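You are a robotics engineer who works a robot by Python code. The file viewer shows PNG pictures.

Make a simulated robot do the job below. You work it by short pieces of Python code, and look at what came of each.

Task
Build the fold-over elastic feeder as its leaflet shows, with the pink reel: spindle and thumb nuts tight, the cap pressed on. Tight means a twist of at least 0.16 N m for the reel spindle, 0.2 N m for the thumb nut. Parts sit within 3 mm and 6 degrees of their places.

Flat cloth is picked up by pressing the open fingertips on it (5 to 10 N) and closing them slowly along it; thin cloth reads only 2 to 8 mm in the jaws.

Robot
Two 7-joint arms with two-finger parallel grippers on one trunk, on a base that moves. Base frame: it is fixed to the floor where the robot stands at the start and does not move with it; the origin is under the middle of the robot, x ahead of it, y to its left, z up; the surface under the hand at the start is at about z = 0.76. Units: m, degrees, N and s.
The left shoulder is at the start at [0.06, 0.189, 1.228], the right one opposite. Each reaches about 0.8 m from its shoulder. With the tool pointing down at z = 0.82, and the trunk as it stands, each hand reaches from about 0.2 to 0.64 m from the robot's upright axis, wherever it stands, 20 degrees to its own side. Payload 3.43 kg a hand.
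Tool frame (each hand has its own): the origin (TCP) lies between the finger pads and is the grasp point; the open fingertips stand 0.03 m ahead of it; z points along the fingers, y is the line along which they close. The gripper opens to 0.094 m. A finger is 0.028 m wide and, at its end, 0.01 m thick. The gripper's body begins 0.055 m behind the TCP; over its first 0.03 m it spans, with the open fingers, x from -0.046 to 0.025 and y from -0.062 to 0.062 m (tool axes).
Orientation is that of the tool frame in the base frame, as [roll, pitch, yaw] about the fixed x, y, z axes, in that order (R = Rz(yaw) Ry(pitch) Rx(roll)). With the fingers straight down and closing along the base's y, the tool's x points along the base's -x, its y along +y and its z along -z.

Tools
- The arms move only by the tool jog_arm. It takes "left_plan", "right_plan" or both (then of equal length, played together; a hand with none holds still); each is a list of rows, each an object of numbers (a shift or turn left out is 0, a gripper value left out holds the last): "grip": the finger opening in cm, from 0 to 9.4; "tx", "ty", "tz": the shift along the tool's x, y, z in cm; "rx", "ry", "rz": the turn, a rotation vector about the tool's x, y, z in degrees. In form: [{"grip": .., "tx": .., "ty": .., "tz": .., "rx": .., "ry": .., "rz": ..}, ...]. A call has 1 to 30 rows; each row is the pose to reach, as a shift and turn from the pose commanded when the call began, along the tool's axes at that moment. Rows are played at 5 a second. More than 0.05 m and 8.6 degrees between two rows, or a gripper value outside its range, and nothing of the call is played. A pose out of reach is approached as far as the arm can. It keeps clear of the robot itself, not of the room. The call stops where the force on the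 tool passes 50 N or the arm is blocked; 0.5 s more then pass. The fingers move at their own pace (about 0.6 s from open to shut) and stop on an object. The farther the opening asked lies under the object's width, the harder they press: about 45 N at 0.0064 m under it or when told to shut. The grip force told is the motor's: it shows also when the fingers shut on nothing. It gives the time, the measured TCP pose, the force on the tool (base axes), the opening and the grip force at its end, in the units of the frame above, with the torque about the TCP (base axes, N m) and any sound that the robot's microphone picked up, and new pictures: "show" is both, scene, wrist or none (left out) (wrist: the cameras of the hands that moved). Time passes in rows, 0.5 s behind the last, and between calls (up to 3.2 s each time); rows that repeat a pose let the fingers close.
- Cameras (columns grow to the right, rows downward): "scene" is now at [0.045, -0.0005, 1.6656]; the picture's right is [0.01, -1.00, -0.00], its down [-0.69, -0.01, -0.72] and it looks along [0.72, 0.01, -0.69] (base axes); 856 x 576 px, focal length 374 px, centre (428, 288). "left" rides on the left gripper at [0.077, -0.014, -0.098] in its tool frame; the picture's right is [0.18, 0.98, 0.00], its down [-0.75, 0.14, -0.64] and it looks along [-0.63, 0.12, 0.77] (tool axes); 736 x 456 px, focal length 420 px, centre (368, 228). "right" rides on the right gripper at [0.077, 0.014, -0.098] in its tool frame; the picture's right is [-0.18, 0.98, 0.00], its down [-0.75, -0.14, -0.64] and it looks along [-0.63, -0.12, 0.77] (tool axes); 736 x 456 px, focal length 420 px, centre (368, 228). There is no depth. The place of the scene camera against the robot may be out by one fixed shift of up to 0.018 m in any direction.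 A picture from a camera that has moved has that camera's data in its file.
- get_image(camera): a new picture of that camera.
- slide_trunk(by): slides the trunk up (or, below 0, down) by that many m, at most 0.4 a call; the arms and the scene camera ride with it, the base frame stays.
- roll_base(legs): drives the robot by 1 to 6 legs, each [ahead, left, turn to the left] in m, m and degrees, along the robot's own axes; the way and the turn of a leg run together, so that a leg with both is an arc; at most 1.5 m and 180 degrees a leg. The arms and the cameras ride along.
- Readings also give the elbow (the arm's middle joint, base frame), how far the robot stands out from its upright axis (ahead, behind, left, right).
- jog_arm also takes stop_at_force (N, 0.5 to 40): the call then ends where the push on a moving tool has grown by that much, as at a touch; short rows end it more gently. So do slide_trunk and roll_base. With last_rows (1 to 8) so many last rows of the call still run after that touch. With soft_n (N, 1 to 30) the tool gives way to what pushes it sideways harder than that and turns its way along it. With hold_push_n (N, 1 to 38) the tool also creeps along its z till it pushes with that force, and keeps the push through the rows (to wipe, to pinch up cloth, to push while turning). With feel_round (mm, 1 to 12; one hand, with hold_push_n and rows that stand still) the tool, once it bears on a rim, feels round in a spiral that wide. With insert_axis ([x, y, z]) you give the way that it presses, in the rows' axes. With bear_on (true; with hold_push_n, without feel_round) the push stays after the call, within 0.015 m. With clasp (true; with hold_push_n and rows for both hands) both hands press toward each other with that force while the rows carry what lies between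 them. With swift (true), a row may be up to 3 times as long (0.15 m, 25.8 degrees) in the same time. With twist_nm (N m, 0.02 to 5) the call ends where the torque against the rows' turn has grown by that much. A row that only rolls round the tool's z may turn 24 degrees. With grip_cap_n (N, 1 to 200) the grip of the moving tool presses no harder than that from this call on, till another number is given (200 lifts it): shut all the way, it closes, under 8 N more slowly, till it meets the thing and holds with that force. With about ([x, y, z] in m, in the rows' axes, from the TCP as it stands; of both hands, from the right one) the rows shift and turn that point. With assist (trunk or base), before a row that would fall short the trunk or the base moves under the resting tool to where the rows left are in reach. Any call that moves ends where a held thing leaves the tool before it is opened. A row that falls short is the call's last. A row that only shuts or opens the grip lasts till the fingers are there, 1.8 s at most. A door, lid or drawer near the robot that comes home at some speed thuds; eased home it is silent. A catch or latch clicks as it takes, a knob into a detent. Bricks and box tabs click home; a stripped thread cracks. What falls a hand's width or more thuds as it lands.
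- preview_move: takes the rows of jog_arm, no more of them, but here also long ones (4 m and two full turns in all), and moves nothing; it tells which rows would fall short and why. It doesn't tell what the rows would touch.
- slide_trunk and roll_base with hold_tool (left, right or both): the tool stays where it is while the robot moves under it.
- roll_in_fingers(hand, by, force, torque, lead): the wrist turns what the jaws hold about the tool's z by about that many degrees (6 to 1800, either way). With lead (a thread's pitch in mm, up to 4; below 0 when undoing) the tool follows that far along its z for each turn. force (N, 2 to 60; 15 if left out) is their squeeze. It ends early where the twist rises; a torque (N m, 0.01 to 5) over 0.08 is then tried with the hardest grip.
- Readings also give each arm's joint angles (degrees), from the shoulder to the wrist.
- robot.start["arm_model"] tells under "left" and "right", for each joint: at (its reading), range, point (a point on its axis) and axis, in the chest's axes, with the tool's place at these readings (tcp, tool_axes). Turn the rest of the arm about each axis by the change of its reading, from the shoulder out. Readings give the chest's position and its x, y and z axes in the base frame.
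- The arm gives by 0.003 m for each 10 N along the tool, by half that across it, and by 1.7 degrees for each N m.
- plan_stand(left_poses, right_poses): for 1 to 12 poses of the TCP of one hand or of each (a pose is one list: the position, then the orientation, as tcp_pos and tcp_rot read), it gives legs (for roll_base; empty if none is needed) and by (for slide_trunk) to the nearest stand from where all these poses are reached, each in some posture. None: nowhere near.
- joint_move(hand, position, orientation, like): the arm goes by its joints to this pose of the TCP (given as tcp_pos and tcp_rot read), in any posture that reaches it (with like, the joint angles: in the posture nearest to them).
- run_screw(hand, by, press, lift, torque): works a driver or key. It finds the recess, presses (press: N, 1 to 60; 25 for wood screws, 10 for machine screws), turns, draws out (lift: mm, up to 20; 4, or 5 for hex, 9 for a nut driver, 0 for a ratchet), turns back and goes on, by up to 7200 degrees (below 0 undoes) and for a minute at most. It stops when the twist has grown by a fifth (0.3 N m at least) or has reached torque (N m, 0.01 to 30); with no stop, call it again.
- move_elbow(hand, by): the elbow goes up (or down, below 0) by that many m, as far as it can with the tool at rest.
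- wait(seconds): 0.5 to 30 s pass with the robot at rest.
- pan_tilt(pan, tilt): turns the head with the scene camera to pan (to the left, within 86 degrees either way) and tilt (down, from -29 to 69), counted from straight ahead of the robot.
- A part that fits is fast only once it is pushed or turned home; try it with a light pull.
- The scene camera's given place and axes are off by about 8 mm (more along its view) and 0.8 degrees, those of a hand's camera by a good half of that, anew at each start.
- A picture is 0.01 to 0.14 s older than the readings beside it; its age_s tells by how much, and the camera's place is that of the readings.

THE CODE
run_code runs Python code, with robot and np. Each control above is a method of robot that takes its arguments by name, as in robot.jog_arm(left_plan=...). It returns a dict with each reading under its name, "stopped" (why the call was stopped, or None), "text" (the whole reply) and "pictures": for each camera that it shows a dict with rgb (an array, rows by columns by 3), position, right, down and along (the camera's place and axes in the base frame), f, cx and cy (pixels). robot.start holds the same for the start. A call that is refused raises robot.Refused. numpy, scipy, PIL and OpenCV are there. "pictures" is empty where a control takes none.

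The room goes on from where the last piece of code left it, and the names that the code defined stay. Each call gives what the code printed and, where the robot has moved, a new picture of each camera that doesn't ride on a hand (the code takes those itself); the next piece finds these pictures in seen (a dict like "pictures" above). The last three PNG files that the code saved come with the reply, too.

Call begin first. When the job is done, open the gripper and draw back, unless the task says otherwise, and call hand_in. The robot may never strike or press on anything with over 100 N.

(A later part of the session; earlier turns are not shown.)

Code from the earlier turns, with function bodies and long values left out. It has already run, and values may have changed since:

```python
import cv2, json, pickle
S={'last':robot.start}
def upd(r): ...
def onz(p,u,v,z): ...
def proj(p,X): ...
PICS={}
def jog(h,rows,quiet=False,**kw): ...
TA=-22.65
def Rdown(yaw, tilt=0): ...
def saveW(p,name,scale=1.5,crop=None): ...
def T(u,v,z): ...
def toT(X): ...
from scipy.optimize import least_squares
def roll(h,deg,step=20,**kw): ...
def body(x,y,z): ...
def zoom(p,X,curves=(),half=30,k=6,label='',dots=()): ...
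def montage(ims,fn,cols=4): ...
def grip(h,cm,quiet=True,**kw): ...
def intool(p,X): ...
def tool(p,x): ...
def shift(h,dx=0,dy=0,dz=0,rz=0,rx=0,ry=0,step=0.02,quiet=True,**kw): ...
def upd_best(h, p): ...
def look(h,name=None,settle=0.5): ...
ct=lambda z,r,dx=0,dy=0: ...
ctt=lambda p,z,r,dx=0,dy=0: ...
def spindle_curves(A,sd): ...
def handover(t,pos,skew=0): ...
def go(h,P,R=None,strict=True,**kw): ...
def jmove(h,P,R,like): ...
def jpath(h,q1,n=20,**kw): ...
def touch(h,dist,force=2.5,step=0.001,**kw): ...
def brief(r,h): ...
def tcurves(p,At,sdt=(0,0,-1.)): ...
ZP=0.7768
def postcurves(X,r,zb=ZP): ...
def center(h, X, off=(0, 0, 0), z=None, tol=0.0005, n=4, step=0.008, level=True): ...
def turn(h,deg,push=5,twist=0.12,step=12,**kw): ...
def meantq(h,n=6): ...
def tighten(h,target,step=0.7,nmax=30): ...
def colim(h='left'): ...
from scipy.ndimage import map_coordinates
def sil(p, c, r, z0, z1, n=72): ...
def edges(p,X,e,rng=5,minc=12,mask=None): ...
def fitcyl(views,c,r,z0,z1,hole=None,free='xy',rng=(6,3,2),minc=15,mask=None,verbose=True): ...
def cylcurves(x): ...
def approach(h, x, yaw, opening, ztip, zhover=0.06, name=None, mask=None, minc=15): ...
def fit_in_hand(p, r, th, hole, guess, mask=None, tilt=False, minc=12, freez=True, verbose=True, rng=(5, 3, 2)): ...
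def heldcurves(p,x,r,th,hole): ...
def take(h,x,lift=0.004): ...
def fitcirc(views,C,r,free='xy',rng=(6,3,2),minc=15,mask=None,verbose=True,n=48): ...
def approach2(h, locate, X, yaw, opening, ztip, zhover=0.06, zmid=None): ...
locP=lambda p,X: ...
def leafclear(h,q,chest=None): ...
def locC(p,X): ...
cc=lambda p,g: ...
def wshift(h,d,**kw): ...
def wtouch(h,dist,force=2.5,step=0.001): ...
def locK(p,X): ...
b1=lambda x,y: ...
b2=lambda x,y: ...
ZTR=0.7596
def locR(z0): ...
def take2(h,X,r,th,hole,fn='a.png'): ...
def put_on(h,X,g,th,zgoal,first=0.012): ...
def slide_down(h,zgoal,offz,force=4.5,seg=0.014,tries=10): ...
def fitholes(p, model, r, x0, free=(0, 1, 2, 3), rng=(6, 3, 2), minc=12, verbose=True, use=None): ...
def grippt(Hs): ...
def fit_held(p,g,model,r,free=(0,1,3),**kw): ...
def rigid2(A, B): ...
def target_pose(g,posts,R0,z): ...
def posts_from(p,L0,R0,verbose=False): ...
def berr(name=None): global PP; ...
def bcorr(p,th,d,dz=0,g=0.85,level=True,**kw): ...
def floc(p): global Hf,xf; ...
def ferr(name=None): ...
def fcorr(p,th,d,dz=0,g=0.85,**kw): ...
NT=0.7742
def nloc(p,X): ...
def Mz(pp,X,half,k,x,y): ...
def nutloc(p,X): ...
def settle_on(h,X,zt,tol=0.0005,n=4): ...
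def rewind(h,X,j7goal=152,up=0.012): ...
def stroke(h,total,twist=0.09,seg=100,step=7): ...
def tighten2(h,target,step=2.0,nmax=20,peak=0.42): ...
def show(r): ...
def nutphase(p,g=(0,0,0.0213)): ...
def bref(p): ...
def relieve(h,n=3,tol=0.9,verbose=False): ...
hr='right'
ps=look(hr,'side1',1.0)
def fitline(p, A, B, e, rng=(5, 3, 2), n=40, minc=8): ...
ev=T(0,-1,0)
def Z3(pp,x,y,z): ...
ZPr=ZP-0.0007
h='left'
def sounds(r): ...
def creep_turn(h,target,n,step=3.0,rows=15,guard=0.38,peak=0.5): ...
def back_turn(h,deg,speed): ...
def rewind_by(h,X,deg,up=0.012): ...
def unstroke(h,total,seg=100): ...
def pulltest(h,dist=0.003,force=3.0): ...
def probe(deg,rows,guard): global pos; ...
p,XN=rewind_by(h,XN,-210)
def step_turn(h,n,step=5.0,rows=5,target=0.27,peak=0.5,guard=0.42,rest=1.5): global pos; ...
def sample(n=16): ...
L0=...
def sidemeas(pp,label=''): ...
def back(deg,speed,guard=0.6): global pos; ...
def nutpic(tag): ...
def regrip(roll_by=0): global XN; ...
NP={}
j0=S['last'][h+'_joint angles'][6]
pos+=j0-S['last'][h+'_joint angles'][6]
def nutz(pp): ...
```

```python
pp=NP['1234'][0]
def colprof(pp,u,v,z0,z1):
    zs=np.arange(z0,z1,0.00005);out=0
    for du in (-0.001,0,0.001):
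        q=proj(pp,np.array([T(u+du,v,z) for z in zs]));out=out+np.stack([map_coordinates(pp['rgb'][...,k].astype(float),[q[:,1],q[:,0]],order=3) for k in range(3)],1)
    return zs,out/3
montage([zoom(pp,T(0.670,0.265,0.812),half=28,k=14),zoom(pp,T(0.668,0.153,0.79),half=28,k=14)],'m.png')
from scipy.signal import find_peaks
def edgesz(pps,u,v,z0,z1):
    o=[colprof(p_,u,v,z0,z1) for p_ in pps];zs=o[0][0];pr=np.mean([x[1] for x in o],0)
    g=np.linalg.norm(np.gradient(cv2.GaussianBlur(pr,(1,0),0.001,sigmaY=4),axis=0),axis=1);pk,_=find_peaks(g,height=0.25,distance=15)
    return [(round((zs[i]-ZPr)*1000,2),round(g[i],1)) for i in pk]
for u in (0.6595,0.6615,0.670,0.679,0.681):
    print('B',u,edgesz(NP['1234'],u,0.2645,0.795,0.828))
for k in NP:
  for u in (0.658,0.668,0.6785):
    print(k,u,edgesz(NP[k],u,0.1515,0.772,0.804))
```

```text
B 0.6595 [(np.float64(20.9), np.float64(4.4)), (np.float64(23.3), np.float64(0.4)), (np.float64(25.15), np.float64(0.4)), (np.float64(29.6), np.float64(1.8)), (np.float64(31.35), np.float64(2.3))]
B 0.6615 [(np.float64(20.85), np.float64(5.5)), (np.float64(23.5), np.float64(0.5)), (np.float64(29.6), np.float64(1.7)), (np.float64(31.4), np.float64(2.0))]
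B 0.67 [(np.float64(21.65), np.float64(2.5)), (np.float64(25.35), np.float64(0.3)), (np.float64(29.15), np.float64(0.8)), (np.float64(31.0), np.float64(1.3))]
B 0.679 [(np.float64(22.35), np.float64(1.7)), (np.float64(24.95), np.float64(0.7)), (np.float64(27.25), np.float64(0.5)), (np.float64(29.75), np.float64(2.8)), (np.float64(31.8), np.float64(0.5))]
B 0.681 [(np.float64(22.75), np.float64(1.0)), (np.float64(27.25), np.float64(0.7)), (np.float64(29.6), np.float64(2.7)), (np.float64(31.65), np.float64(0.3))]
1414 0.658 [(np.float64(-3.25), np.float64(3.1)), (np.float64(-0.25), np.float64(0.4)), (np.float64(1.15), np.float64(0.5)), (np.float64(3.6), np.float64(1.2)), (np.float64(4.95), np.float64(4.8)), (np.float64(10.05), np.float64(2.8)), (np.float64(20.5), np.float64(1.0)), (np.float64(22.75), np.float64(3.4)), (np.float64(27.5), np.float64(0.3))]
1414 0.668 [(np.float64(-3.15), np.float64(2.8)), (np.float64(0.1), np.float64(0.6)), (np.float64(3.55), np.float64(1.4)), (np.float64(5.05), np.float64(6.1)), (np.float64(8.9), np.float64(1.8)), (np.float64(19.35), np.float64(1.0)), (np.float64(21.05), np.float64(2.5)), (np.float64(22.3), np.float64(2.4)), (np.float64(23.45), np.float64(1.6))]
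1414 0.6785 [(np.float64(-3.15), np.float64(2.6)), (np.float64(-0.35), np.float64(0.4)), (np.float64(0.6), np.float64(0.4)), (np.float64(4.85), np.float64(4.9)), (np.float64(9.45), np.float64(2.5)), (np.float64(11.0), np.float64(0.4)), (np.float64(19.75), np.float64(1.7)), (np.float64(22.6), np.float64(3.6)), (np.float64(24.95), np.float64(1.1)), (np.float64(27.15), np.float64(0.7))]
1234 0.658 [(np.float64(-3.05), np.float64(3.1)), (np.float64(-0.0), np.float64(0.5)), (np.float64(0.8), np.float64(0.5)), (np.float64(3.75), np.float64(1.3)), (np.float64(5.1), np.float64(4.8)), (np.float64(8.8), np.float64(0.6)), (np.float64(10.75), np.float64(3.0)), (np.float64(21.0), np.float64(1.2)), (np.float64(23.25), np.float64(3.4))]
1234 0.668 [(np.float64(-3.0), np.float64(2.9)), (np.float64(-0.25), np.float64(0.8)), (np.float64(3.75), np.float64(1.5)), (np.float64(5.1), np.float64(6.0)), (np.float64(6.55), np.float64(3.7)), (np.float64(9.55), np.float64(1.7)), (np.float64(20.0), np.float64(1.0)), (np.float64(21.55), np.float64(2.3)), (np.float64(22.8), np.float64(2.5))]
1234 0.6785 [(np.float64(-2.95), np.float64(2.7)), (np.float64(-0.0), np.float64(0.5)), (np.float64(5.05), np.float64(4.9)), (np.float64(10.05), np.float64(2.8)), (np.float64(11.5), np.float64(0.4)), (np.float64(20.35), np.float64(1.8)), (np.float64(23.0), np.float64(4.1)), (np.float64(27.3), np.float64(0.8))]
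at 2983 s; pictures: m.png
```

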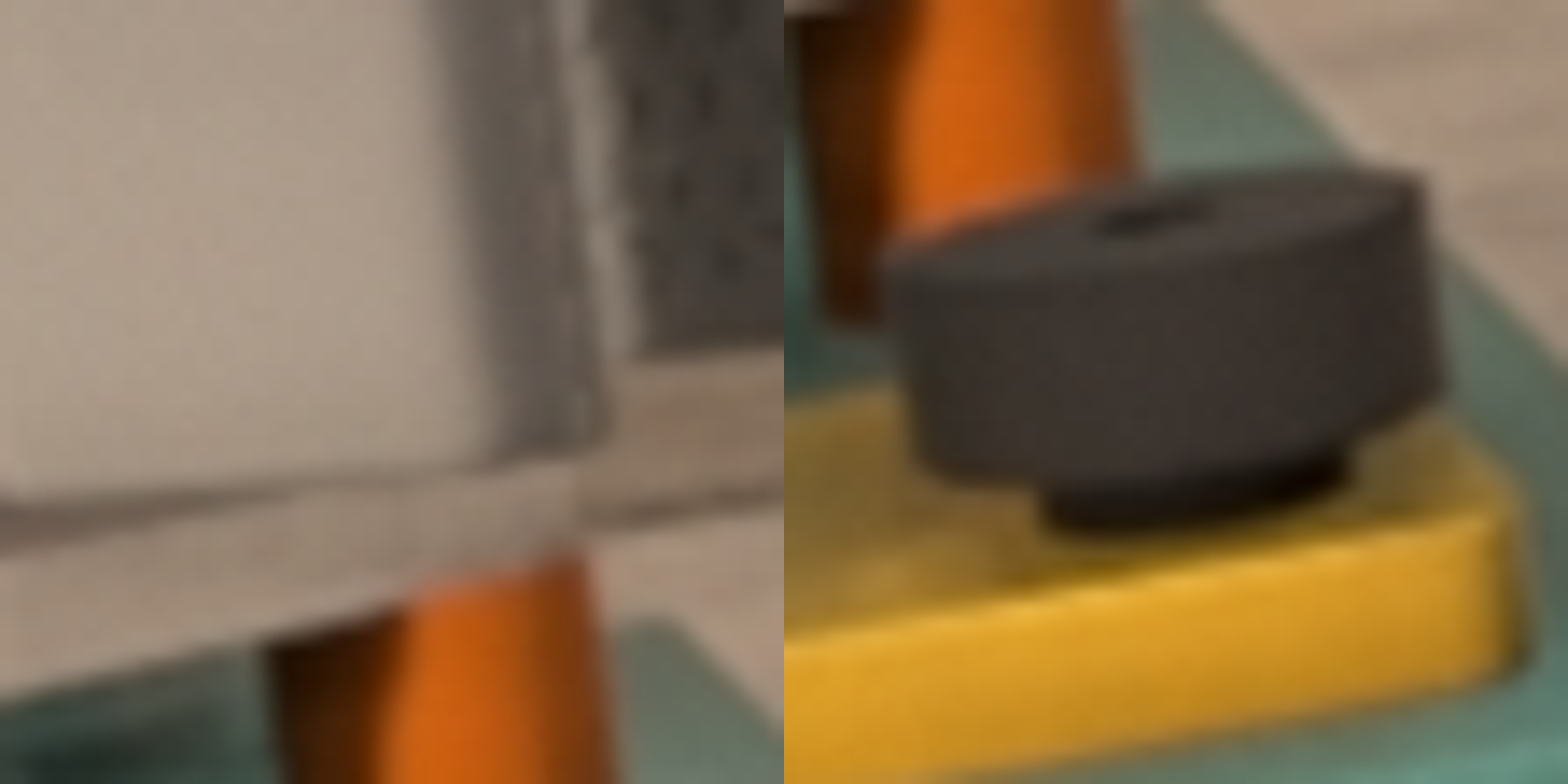

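```python
shift(h,dz=-0.04,step=0.01);upd(robot.wait(seconds=1.0))
NP['1234b']=[look(hr,None,0.5) for i in range(4)];pp=NP['1234b'][0]
montage([zoom(pp,T(0.670,0.265,0.812),half=28,k=14),zoom(pp,T(0.668,0.153,0.79),half=28,k=14)],'m.png')
fm=lambda L:[(float(a),float(b)) for a,b in L]
for u in (0.6595,0.670,0.673,0.6805):
    print('B',u,fm(edgesz(NP['1234b'],u,0.2645,0.795,0.828)))
for u in (0.6575,0.668,0.6785):
    print('1',u,fm(edgesz(NP['1234b'],u,0.1515,0.772,0.804)))
print('side1')
for u in (0.6595,0.670,0.6805): print('B',u,fm(edgesz([ps],u,0.2645,0.795,0.83)))
for u in (0.6575,0.668,0.6785): print('1',u,fm(edgesz([ps],u,0.1520,0.768,0.806)))
print(toT(pp['position']),toT(ps['position']))
```

```text
B 0.6595 [(20.85, 4.7), (23.25, 0.4), (25.1, 0.4), (29.9, 3.0), (32.2, 0.7), (33.95, 1.2), (35.55, 1.3), (45.8, 1.7)]
B 0.67 [(21.65, 2.8), (25.2, 0.3), (28.3, 0.4), (30.95, 5.2), (34.9, 1.6), (46.3, 3.0)]
B 0.673 [(21.85, 1.9), (25.55, 0.4), (28.65, 0.3), (31.25, 5.5), (34.95, 1.6), (46.55, 2.7)]
B 0.6805 [(22.6, 1.2), (26.4, 0.6), (30.85, 1.4), (32.7, 0.9), (35.35, 4.1), (37.4, 0.3), (45.6, 3.3)]
1 0.6575 [(-3.05, 3.1), (0.25, 0.5), (1.05, 0.5), (3.8, 1.2), (5.1, 4.2), (8.5, 0.7), (10.8, 2.9), (21.05, 1.1), (23.15, 2.9), (27.55, 0.3)]
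1 0.668 [(-3.0, 3.0), (-0.05, 0.7), (3.75, 1.5), (5.1, 6.3), (6.55, 3.8), (9.55, 1.9), (19.9, 1.1), (21.5, 2.4), (22.8, 2.5), (23.75, 1.5), (27.05, 0.3)]
1 0.6785 [(-2.95, 2.8), (0.45, 0.5), (5.05, 5.0), (10.05, 2.9), (11.5, 0.4), (20.35, 1.9), (23.0, 4.2), (27.3, 0.7)]
side1
B 0.6595 [(19.25, 4.0), (22.9, 0.5), (25.9, 0.4), (27.75, 3.7), (32.15, 0.8), (34.8, 2.8), (45.1, 1.5), (46.75, 1.2), (50.2, 1.6), (52.0, 1.7)]
B 0.67 [(20.35, 3.6), (22.6, 0.5), (24.15, 0.3), (27.25, 0.4), (29.35, 5.5), (33.8, 1.8), (43.75, 1.5), (45.35, 1.9), (46.9, 2.5)]
B 0.6805 [(21.9, 1.6), (25.85, 0.4), (28.35, 0.3), (29.3, 0.4), (30.85, 1.5), (32.6, 0.8), (34.35, 4.3), (36.2, 0.3), (44.4, 2.3), (46.95, 1.8), (48.85, 0.5)]
1 0.6575 [(-5.85, 4.2), (-2.75, 0.7), (-0.75, 0.3), (1.4, 1.2), (2.45, 4.0), (5.4, 1.2), (6.9, 0.6), (8.65, 1.4), (9.45, 1.4), (15.85, 0.3), (19.25, 0.3), (20.4, 0.3), (24.65, 2.8), (29.55, 0.4)]
1 0.668 [(-6.05, 3.9), (-3.2, 0.5), (-1.5, 0.3), (-0.45, 0.4), (1.1, 2.0), (2.3, 9.3), (3.4, 1.4), (4.65, 3.7), (5.9, 1.6), (15.7, 0.5), (16.7, 1.0), (19.8, 0.4), (21.05, 3.5), (22.75, 3.5), (25.0, 0.3), (26.15, 4.1), (27.95, 0.4)]
1 0.6785 [(-6.3, 3.5), (-4.3, 0.4), (-3.1, 0.7), (-0.9, 0.4), (0.9, 1.0), (2.0, 7.0), (4.4, 0.8), (7.6, 0.8), (16.75, 0.8), (18.15, 1.1), (23.85, 2.8), (29.4, 0.3)]
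[ 0.6346 -0.126   0.8458] [ 0.6407 -0.0366  0.8685]
at 2988 s; pictures: scene, m.png
```

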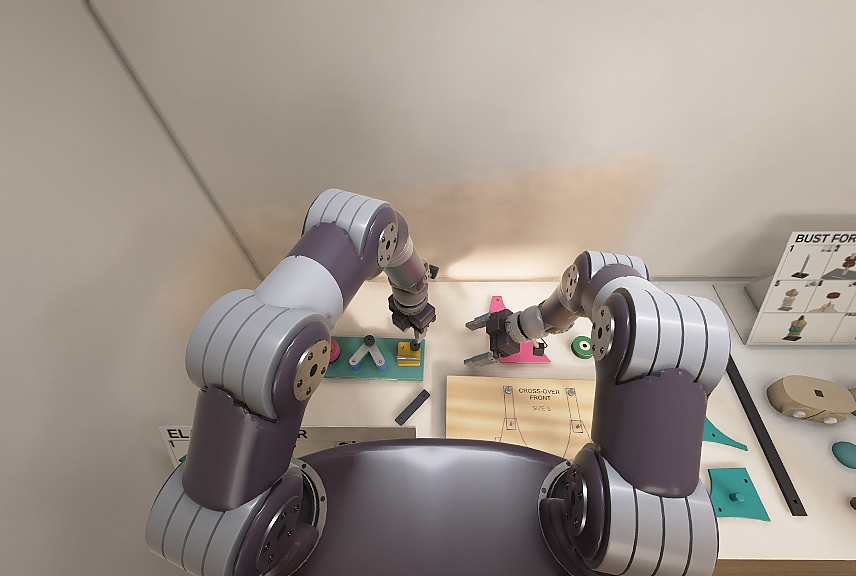

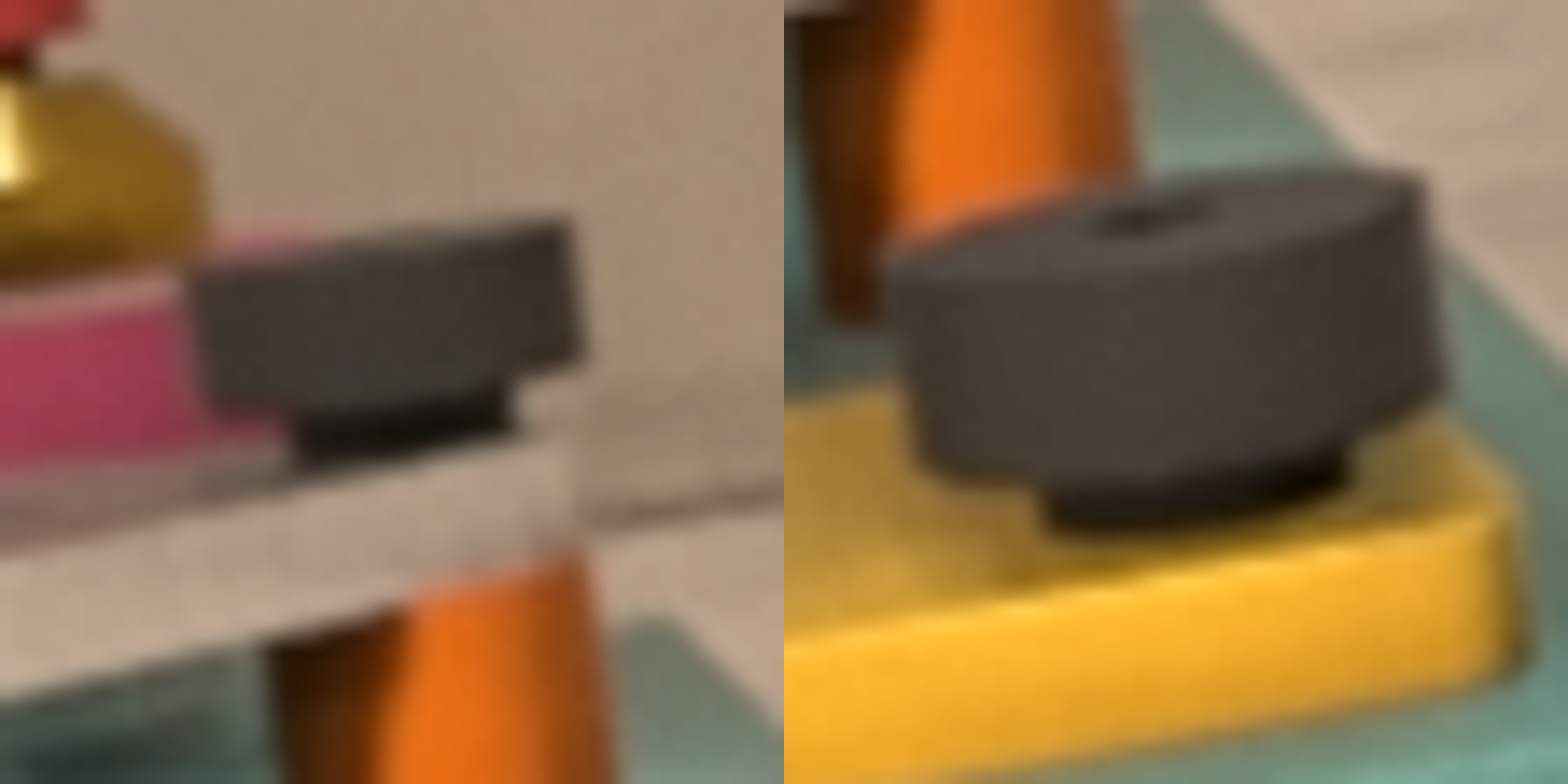

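```python
go(h,T(0.665,0.149,0.865),Rdown(TA-1.5),grip=9,quiet=True)
pt=look(h,'top1',1.0);print(toT(pt['position']))
sv=[look(hr,None,0.5) for i in range(3)];gs=np.mean([sidemeas(s) for s in sv],0)
A,B,n,m=fitline(pt,T(0.61,0.1312,ZP),T(0.69,0.129,ZP),ev,rng=(5,3,2));Ap,Bp=toT(A),toT(B);print(Ap,Bp,n,m)
A,B,n,m=fitline(pt,T(0.640,0.140,ZP+0.008),T(0.654,0.140,ZP+0.008),ev,rng=(4,2,2));Af,Bf=toT(A),toT(B);print(Af,Bf,n,m)
saveW(pt,'top1.png',1.5)
montage([zoom(pt,T(0.655,0.145,0.78),[np.linspace(T(*Ap),T(*Bp),30),np.linspace(T(*Af),T(*Bf),10)],half=110,k=5)],'m.png')
```

```text
[0.5882 0.1352 0.9636]
 gap mm bottom [ 8.58 11.58] top [ 8.51 12.12] plate v 0.1294
 gap mm bottom [ 8.57 11.67] top [ 8.39 12.43] plate v 0.1294
 gap mm bottom [ 8.58 11.49] top [ 8.4  12.13] plate v 0.1295
[0.61   0.1302 0.7768] [0.69   0.128  0.7768] 30 0.11964030486368989
[0.64   0.139  0.7848] [0.654  0.1391 0.7848] 40 0.05787988463390739
at 2995 s; pictures: scene, top1.png, m.png
```

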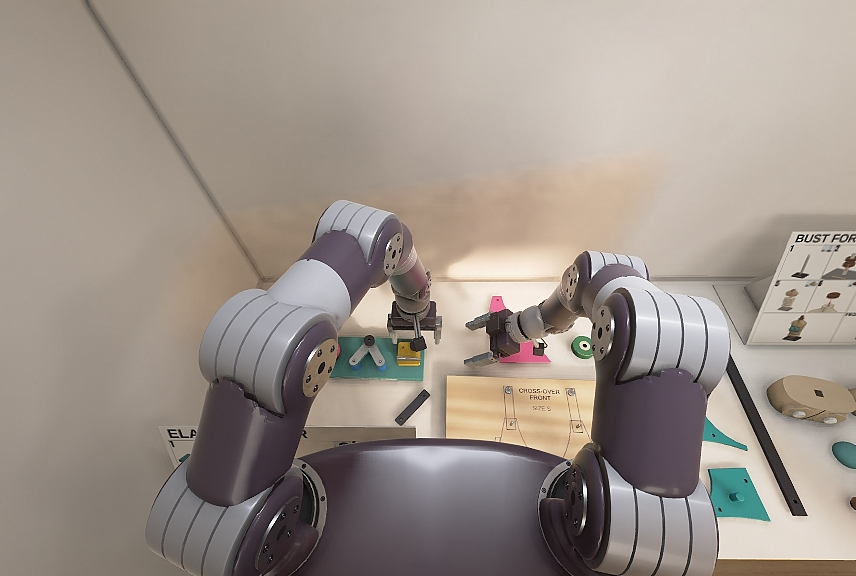

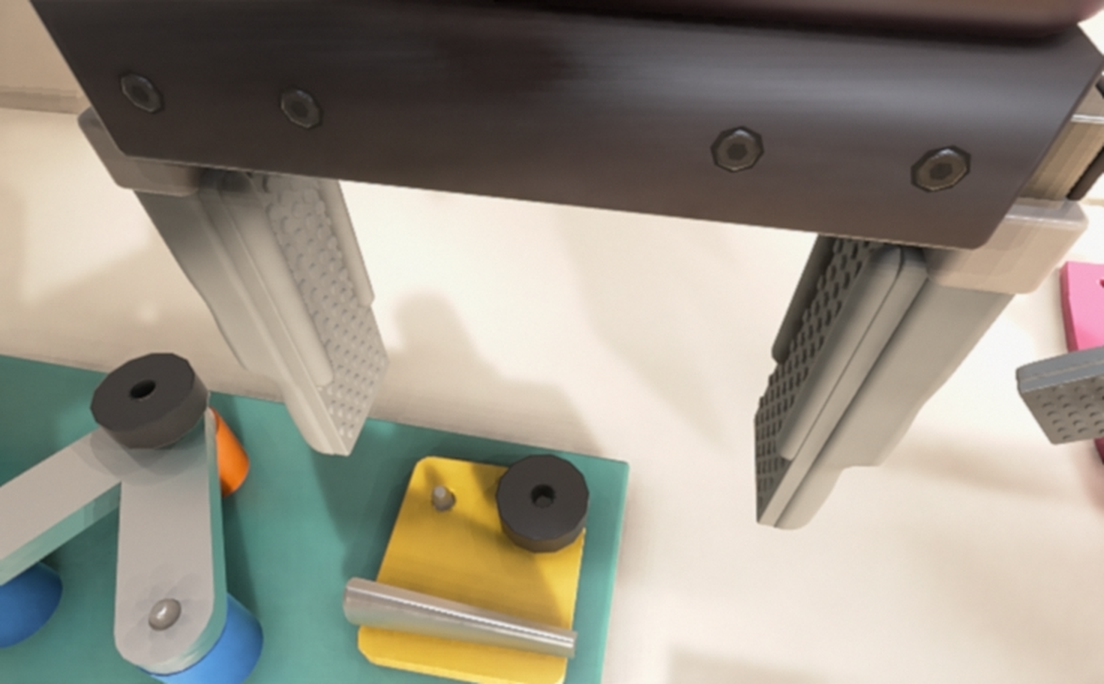

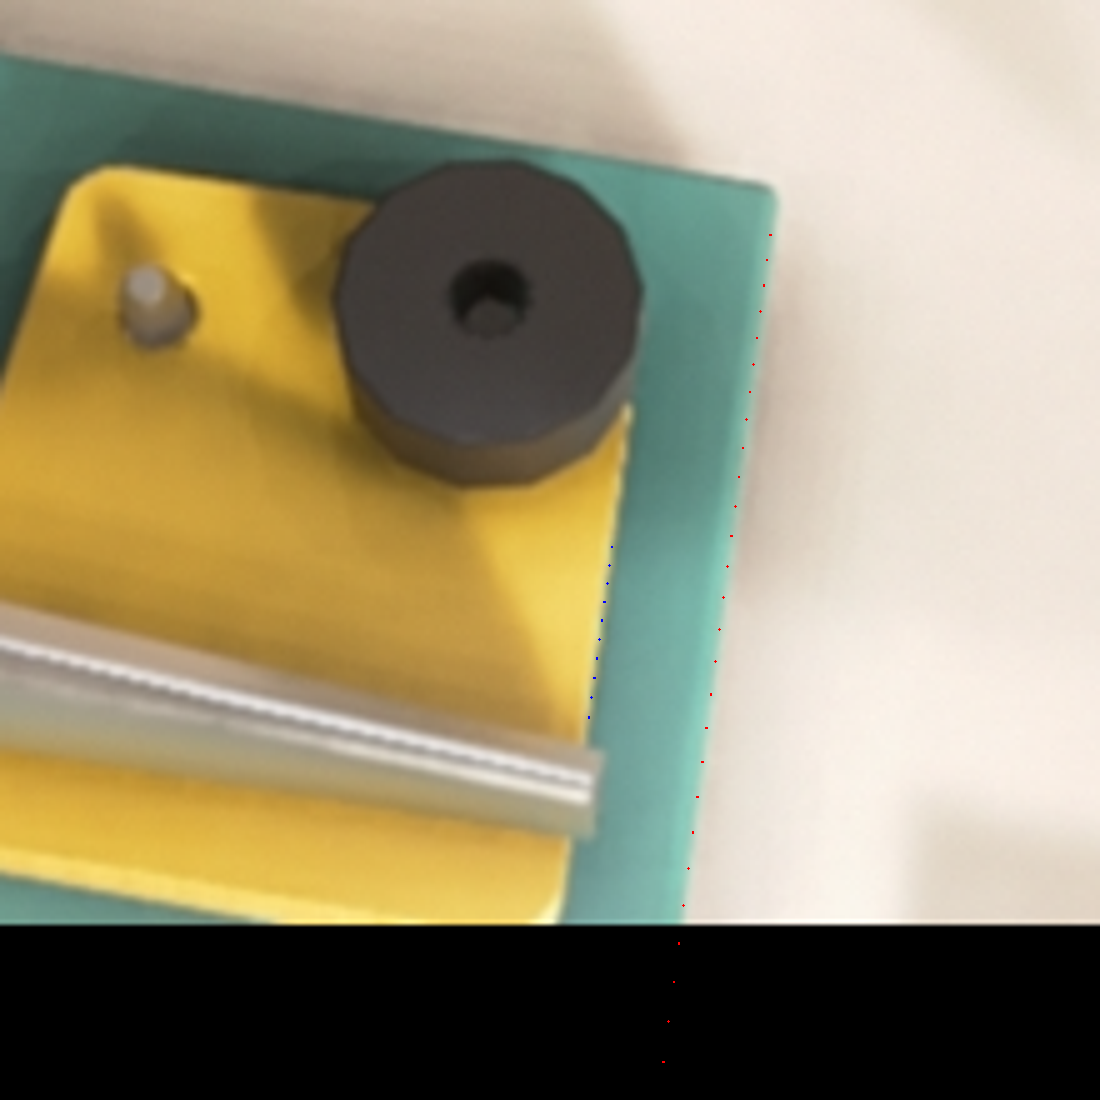

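```python
go(h,T(0.652,0.149,0.87),Rdown(TA-1.5),quiet=True)
pt=look(h,'top2',1.0)
eu=T(1,0,0)
def ang(pp,a,b,e,z,label):
    A,B,n,m=fitline(pp,T(*a,z),T(*b,z),e,rng=(6,3,2));A,B=toT(A),toT(B);d=B-A;an=(np.degrees(np.arctan2(d[1],d[0]))+45)%90-45
    print(label,np.round(A[:2],4),np.round(B[:2],4),'angle',round(an,2),n,round(m,2));return A,B
for pp in (PICS['top1'],pt):
    ang(pp,(0.62,0.130),(0.69,0.128),ev,ZP,'plate right');ang(pp,(0.6965,0.135),(0.698,0.20),eu,ZP,'plate back')
    ang(pp,(0.640,0.139),(0.660,0.139),ev,ZP+0.008,'folder right');ang(pp,(0.642,0.195),(0.676,0.195),-ev,ZP+0.008,'folder left')
    ang(pp,(0.682,0.166),(0.682,0.190),eu,ZP+0.008,'folder back');ang(pp,(0.622,0.146),(0.622,0.188),-eu,ZP+0.008,'folder front')
saveW(pt,'top2.png',1.5)
```

```text
plate right [0.62   0.1299] [0.69  0.128] angle -1.53 34 0.13
plate back [0.6959 0.135 ] [0.6977 0.2   ] angle -1.6 40 0.1
folder right [0.64   0.1391] [0.66  0.139] angle -0.12 40 0.05
folder left [0.642  0.1953] [0.676  0.1954] angle 0.06 40 0.03
folder back [0.6829 0.166 ] [0.6828 0.19  ] angle 0.18 40 0.04
folder front [0.6213 0.146 ] [0.6213 0.188 ] angle 0.02 20 0.06
plate right [0.62   0.1303] [0.69   0.1284] angle -1.5 40 0.17
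plate back [0.6959 0.135 ] [0.6978 0.2   ] angle -1.73 39 0.07
folder right [0.64   0.1394] [0.66   0.1394] angle -0.06 40 0.09
folder left [0.642  0.1959] [0.676  0.1959] angle -0.03 39 0.03
folder back [0.6829 0.166 ] [0.6829 0.19  ] angle 0.17 40 0.06
folder front [0.6207 0.146 ] [0.6206 0.188 ] angle 0.09 40 0.05
at 2997 s; pictures: scene, top2.png
```

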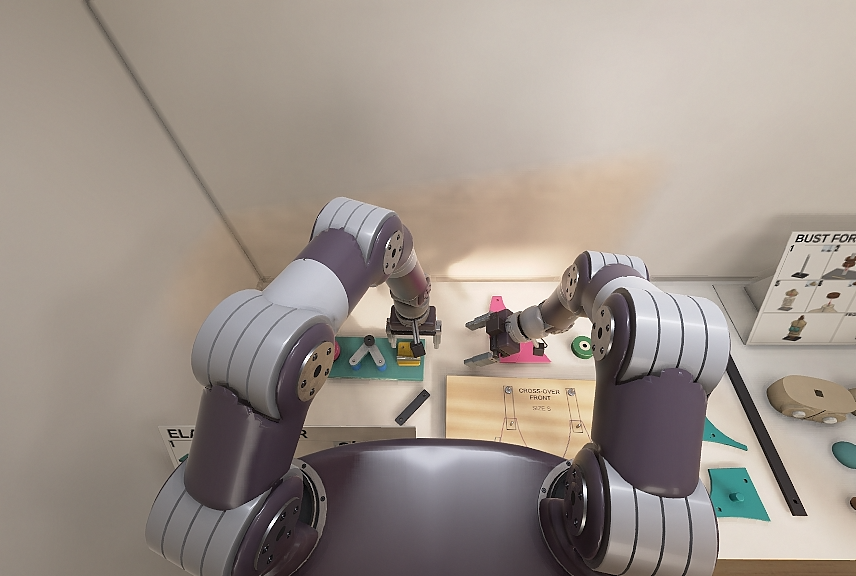

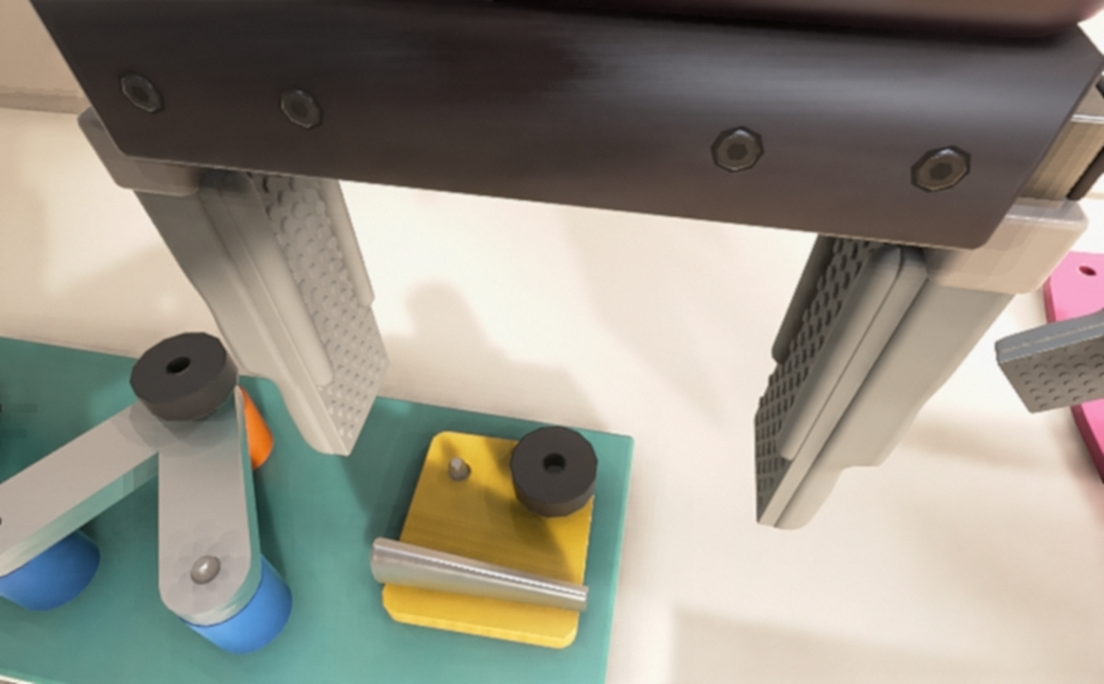

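```python
sv=[look(hr,None,0.5) for i in range(3)]
def ang2(pp,a,b,z,label,rng=(2,1.5,1.5)):
    A,B,n,m=fitline(pp,T(*a,z),T(*b,z),ev,rng=rng);A,B=toT(A),toT(B);d=B-A;an=np.degrees(np.arctan2(d[1],d[0]))
    el=(pp['position'][2]-z)/(A[1]-toT(pp['position'])[1])
    print(label,np.round(A[:2],4),np.round(B[:2],4),'angle',round(an,2),'tan el',round(el,3),n,round(m,2));return an,el
for pp in sv[:2]:
    ang2(pp,(0.625,0.1302),(0.69,0.1284),ZPr,'plate top');ang2(pp,(0.625,0.136),(0.69,0.134),ZTR,'plate bot',rng=(3,2,1.5))
    ang2(pp,(0.630,0.1386),(0.676,0.1402),ZPr,'folder bot');ang2(pp,(0.640,0.139),(0.676,0.1402),ZPr+0.008,'folder top')
print('side1')
ang2(ps,(0.625,0.1315),(0.69,0.1295),ZPr,'plate top');ang2(ps,(0.625,0.1355),(0.69,0.1335),ZTR,'plate bot');ang2(ps,(0.630,0.142),(0.676,0.140),ZPr,'folder bot');ang2(ps,(0.640,0.1413),(0.676,0.1396),ZPr+0.008,'folder top')
pp=PICS['t7']
montage([zoom(sv[0],T(0.655,0.145,0.78),half=60,k=12)],'m.png')
```

```text
plate top [0.625  0.1314] [0.69  0.128] angle -2.99 tan el 0.271 32 0.15
plate bot [0.625  0.1373] [0.69   0.1354] angle -1.68 tan el 0.327 39 0.09
folder bot [0.63   0.1394] [0.676  0.1396] angle 0.23 tan el 0.263 40 0.04
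folder top [0.64   0.1392] [0.676  0.1403] angle 1.88 tan el 0.233 40 0.09
plate top [0.625  0.1316] [0.69   0.1279] angle -3.2 tan el 0.271 30 0.14
plate bot [0.625  0.1372] [0.69   0.1355] angle -1.48 tan el 0.328 39 0.12
folder bot [0.63   0.1394] [0.676  0.1396] angle 0.24 tan el 0.263 40 0.04
folder top [0.64   0.1392] [0.676  0.1404] angle 1.94 tan el 0.233 40 0.09
side1
plate top [0.625  0.1316] [0.69   0.1295] angle -1.85 tan el 0.549 40 0.07
plate bot [0.625  0.1356] [0.69   0.1335] angle -1.85 tan el 0.632 40 0.03
folder bot [0.63   0.1419] [0.676  0.1399] angle -2.52 tan el 0.517 40 0.02
folder top [0.64   0.1413] [0.676  0.1396] angle -2.68 tan el 0.474 40 0.04
at 2999 s; pictures: scene, m.png
```

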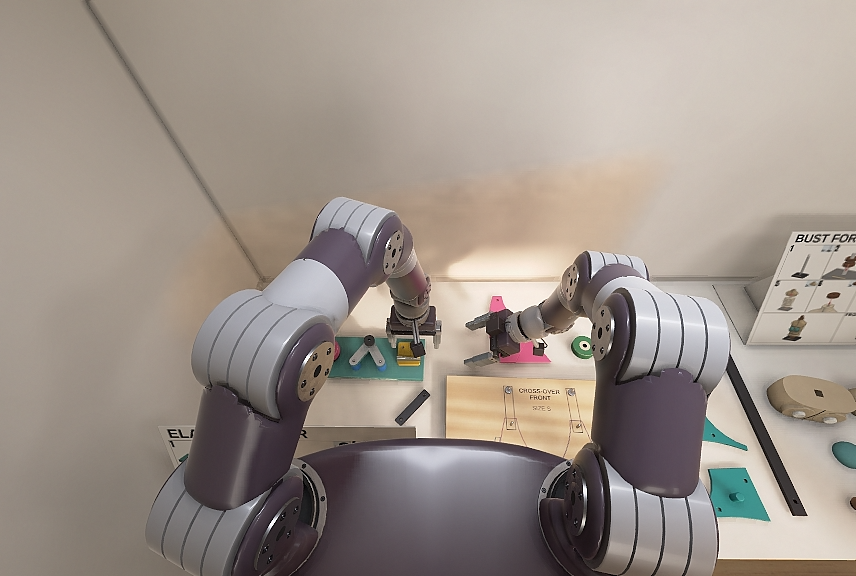

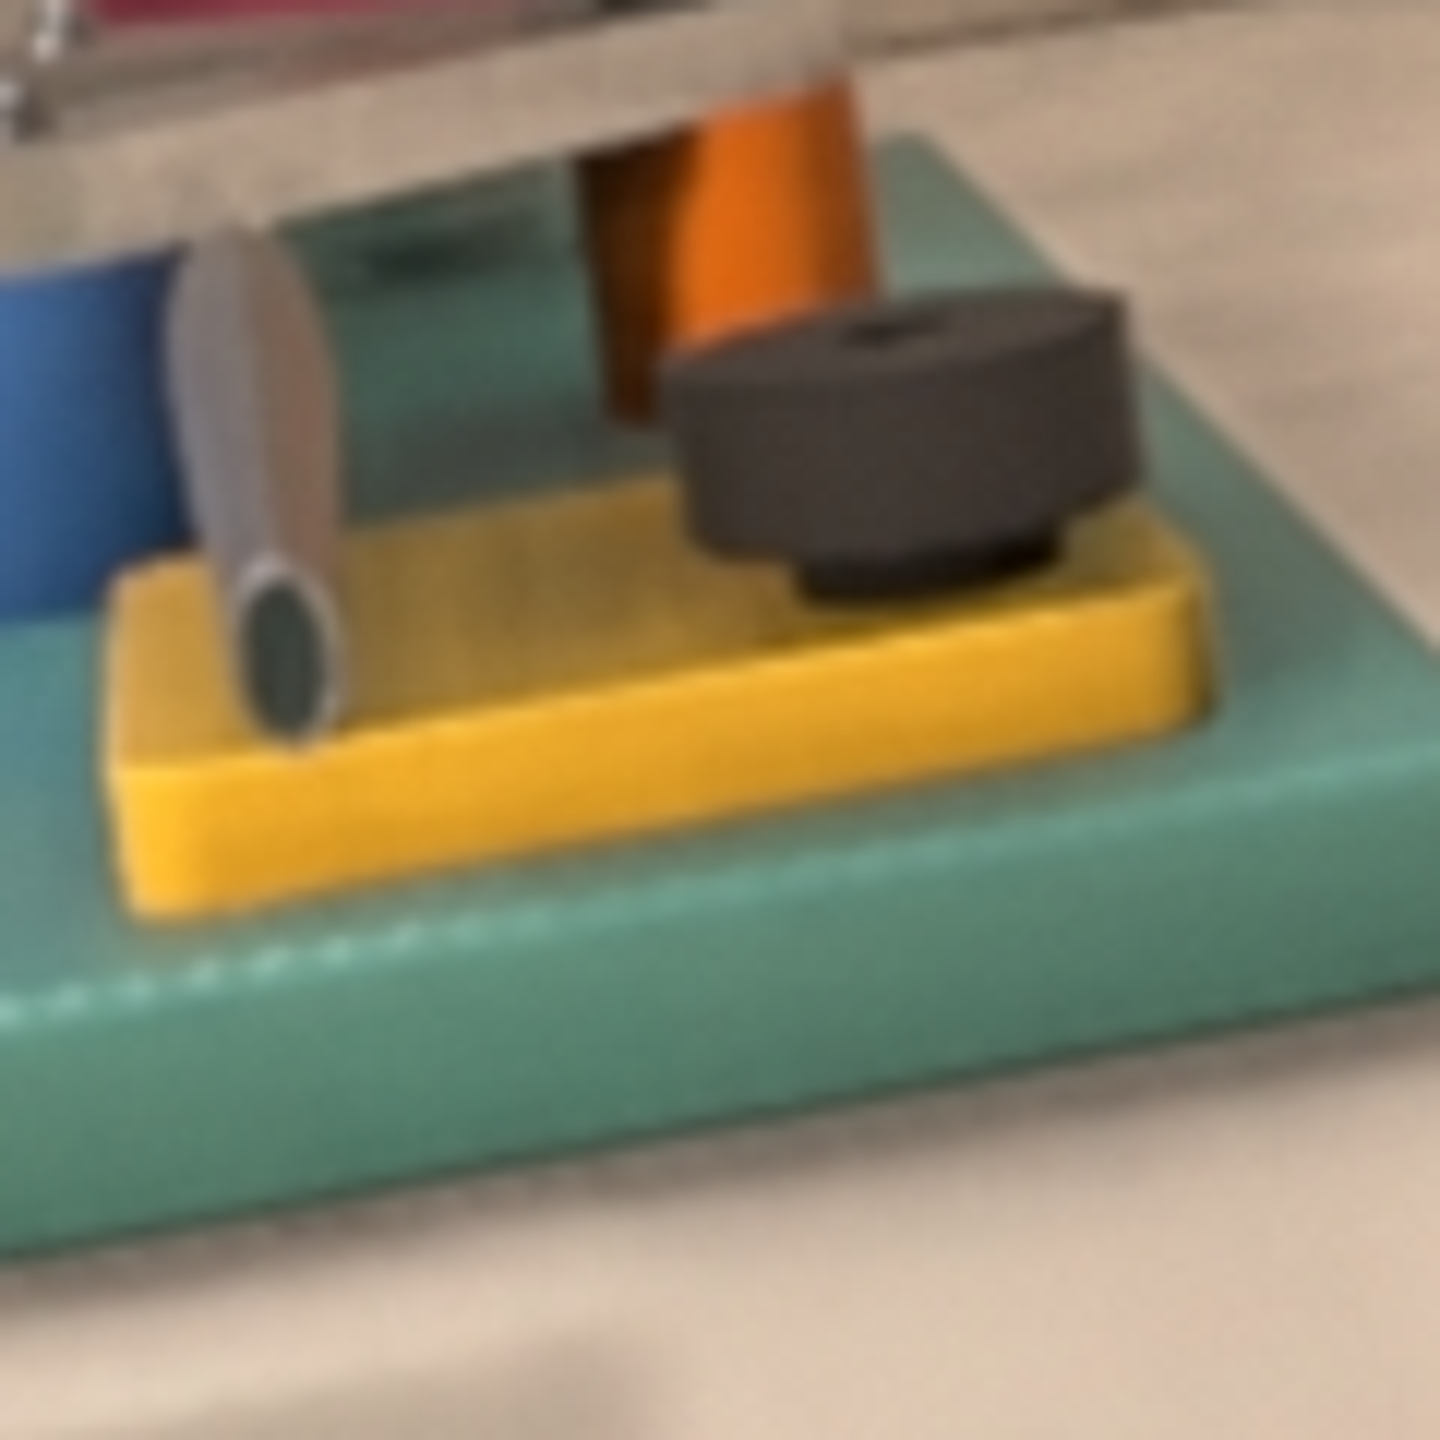

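```python
go(hr,T(0.66,-0.02,0.88),Rdown(TA+85,22),step=0.012,astep=3,quiet=True)
go(hr,T(0.66,-0.04,0.92),Rdown(TA+85),step=0.015,astep=3,quiet=True)
go(hr,T(0.64,-0.07,1.0),Rdown(TA+40),quiet=True)
go(hr,body(0.36,-0.21,1.08),Rdown(TA),quiet=True)
XN=T(0.6685,0.1522,0.7984)
grip(h,3.3)
j7=S['last'][h+'_joint angles'][6];roll(h,j7+138,step=15)
go(h,np.r_[XN[:2],0.85],None,quiet=True)
def down_on(X):
    p=look(h);X=nutloc(p,X);o=intool(p,X);shift(h,o[0]*0.8,o[1]*0.8,p['P'][2]-X[2]-0.033,step=0.006)
    return settle_on(h,X,X[2]+0.0211,tol=0.0006,n=3)
p,XN=down_on(XN)
def unscrew(X,pos):
    first=True
    while True:
        if not first: p,X=rewind_by(h,X,300)
        first=False
        if pos>420:
            j0=S['last'][h+'_joint angles'][6];r=unstroke(h,min(300,166-j0));d=S['last'][h+'_joint angles'][6]-j0;pos-=d;X[2]+=d/360*0.001;print('pos',pos)
            if r['stopped']: return X,pos,False
            continue
        grip(h,2.75);grip(h,0,grip_cap_n=200);relieve(h,2,2.0)
        for k in range(6):
            j0=S['last'][h+'_joint angles'][6]
            if j0>122: break
            r=jog(h,[dict(rz=-50*(i+1)/7,tz=-0.014*(i+1)/7) for i in range(7)],quiet=True,twist_nm=0.15)
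            d=S['last'][h+'_joint angles'][6]-j0;pos-=d;X[2]+=d/360*0.001
            relieve(h,2,1.8)
            if pos<130:
                dz,f,t,st=pulltest(h);print('pos',round(pos),'z',S['last'][h+'_tcp_pos'][2],'dz',round(dz*1000,1),np.round(f,1),bool(st),sounds(r))
                if dz>0.0016 and not st: return X,pos,True
        if pos<-300: return X,pos,False
XN,pos,free=unscrew(XN,pos);print(pos,free)
p=look(h,'x1');g_=fit_in_hand(p,0.0131,0.010,0.0033,[0,0,0.0211],freez=False);saveW(p,'x1.png',1.5)
```

```text
off [-0.73  0.33] dz 12.8 tilt [-0.07 -0.27] nut [0.6677 0.1518 0.7984]
  off [-0.17 -0.79] dz -0.0 tilt [-0.1  -0.29] nut [0.6672 0.1519 0.7984]
  off [-0.26 -0.27] dz 0.1 tilt [-0.1  -0.29] nut [0.6672 0.1519 0.7984]
   j7 -39.3 z 0.8208 [ 2.  -2.2  0.2] [-0.02, 0.02, -0.01] []
   j7 60.4 z 0.8209 [3.2 0.6 2.3] [0.07, 0.05, -0.02] []
   j7 161.1 z 0.8215 [-3.1 -1.5  0.6] [-0.05, -0.05, -0.04] []
pos 933.9000000000008
  off [-0.2   0.47] dz 13.0 tilt [-0.21  0.06] nut [0.6674 0.1522 0.7992]
  off [ 0.65 -0.67] dz -0.5 tilt [-0.26  0.05] nut [0.6676 0.1524 0.7992]
  off [ 0.07 -0.47] dz -0.9 tilt [-0.22  0.02] nut [0.6688 0.1528 0.7992]
   j7 -39.2 z 0.82 [ 2.2 -2.5 -0.2] [0.02, 0.02, -0.04] []
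   j7 61.1 z 0.8205 [2.7 4.5 0.2] [-0.04, -0.07, -0.04] []
   j7 161.5 z 0.8222 [-2.1  1.1  0.3] [0.21, -0.16, -0.05] []
pos 633.5000000000008
  off [0.35 0.07] dz 12.6 tilt [-0.07  0.08] nut [0.6676 0.1523 0.8001]
  off [-0.7  -0.47] dz -0.4 tilt [-0.01  0.1 ] nut [0.6678 0.1528 0.8001]
  off [-0.78  0.08] dz -0.2 tilt [-0.01  0.1 ] nut [0.6678 0.1528 0.8001]
   j7 -39.7 z 0.8203 [ 4.6 -2.8 -0.2] [0.06, 0.11, -0.03] []
   j7 61.6 z 0.8207 [ 5.3  3.4 -0.3] [-0.03, -0.05, 0.0] []
   j7 161.4 z 0.8208 [-3.3  1.7  0.7] [0.06, 0.15, -0.02] []
pos 332.5000000000008
  off [ 0.27 -0.41] dz 11.9 tilt [-0.11  0.02] nut [0.6684 0.1534 0.8009]
  off [-0.36  0.08] dz 0.4 tilt [-0.06  0.  ] nut [0.6679 0.1525 0.8009]
pos 82 z 0.8217 dz 0.0 [-0.5 -1.9  0.4] True []
pos 32 z 0.8229 dz 0.0 [ 0.6  1.  -0.3] True []
  off [-0.58 -0.06] dz 11.6 tilt [-0.06 -0.27] nut [0.6677 0.153  0.8017]
  off [0.24 0.28] dz 0.1 tilt [-0.03 -0.33] nut [0.6673 0.1524 0.8017]
pos -18 z 0.824 dz 1.1 [ 0.1  0.2 -0.2] False []
pos -68 z 0.8298 dz 5.4 [-0.   0.3  0.1] False []
-68.2999999999992 True
in hand mm [ 0.74  0.11 21.1 ] tilt 0.0 n 69 med 0.37
at 3157 s; pictures: scene, x1.png
```

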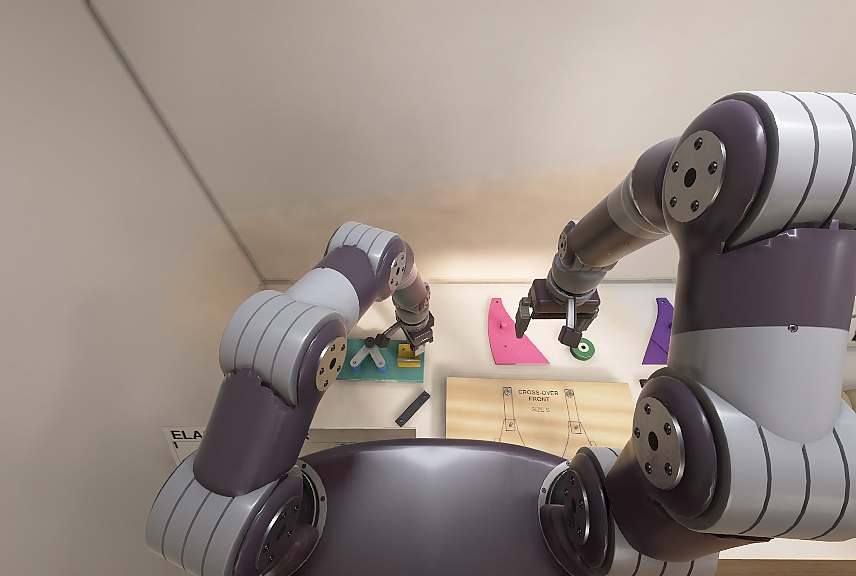

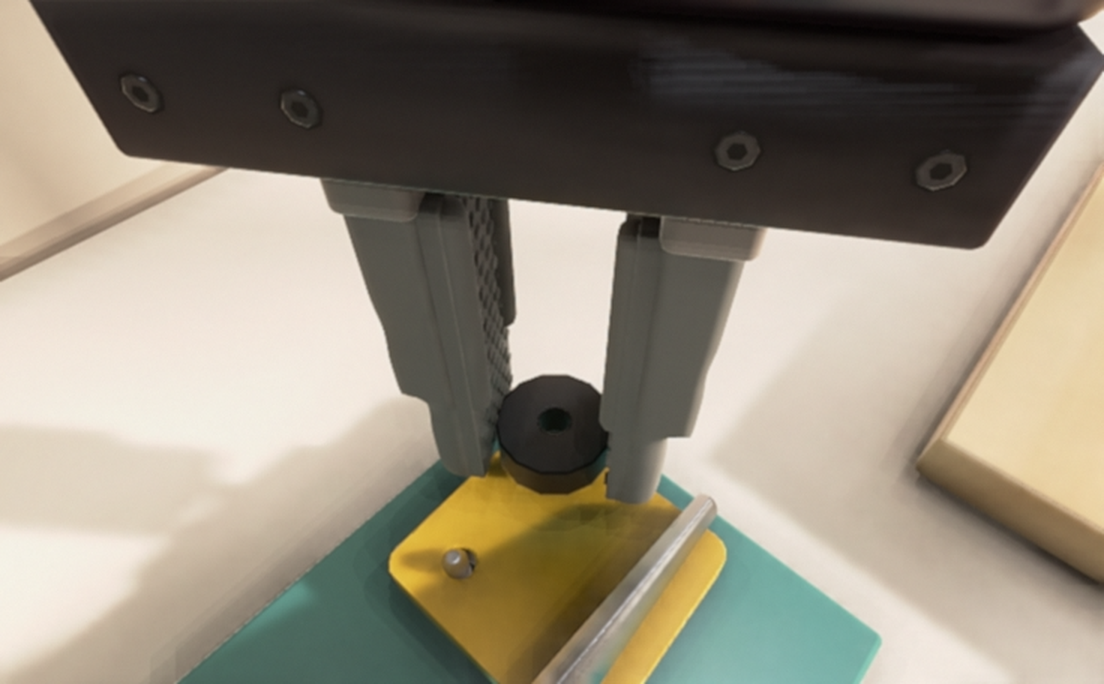

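```python
shift(h,dz=-0.008,step=0.001,stop_at_force=4);shift(h,dz=-0.04,step=0.008)
go(h,T(0.76,0.235,0.88),Rdown(TA-10),step=0.015,quiet=True)
go(h,T(0.76,0.235,0.803),Rdown(TA-10),step=0.008,quiet=True)
r=touch(h,0.012,2.5,0.0006)
p=look(h);print('bottom',p['P'][2]-0.0351,S['last'][h+'_mean force'])
assert r['stopped'] and p['P'][2]-0.0351<0.7625
grip(h,3.6);shift(h,dz=-0.015,step=0.004);shift(h,dz=-0.03,step=0.01)
p=look(h,'x2');XT=nloc(p,T(0.76,0.235,NT))
go(h,T(0.74,0.24,0.90),None,quiet=True)
XB=T(0.6700,0.2645,0.8224)
go(h,np.r_[XB[:2],0.89],Rdown(TA-60),quiet=True,grip=3.3)
j7=S['last'][h+'_joint angles'][6];roll(h,j7+138,step=15)
go(h,np.r_[XB[:2],0.872],None,quiet=True)
p,XB=down_on(XB);saveW(p,'x3.png',1.5)
```

```text
l t 3169.2 T [0.7604, 0.2345, 0.7943] rot [179.9, -0.2, 147.3] F [0.2, 0.3, -0.7] Tq [0.01, 0.01, -0.04] w 0.0257 gf 44.9 j7 -2.3 | STOP: stopped in row 18 (left hand): the force on the tool changed by as much as was asked; the commanded pose now l 
bottom 0.7600022225388486 [0.3, -0.09, 0.08]
fit T [0.7589 0.234  0.7742] r 0.0129 z0 0.7642 hole 0.0033 n 87 med 0.51
  off [-0.19  0.18] dz 12.4 tilt [-0.12 -0.1 ] nut [0.67   0.2641 0.8224]
  off [-0.15 -0.12] dz 0.6 tilt [-0.16 -0.08] nut [0.6701 0.2638 0.8224]
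at 3182 s; pictures: scene, x3.png
```

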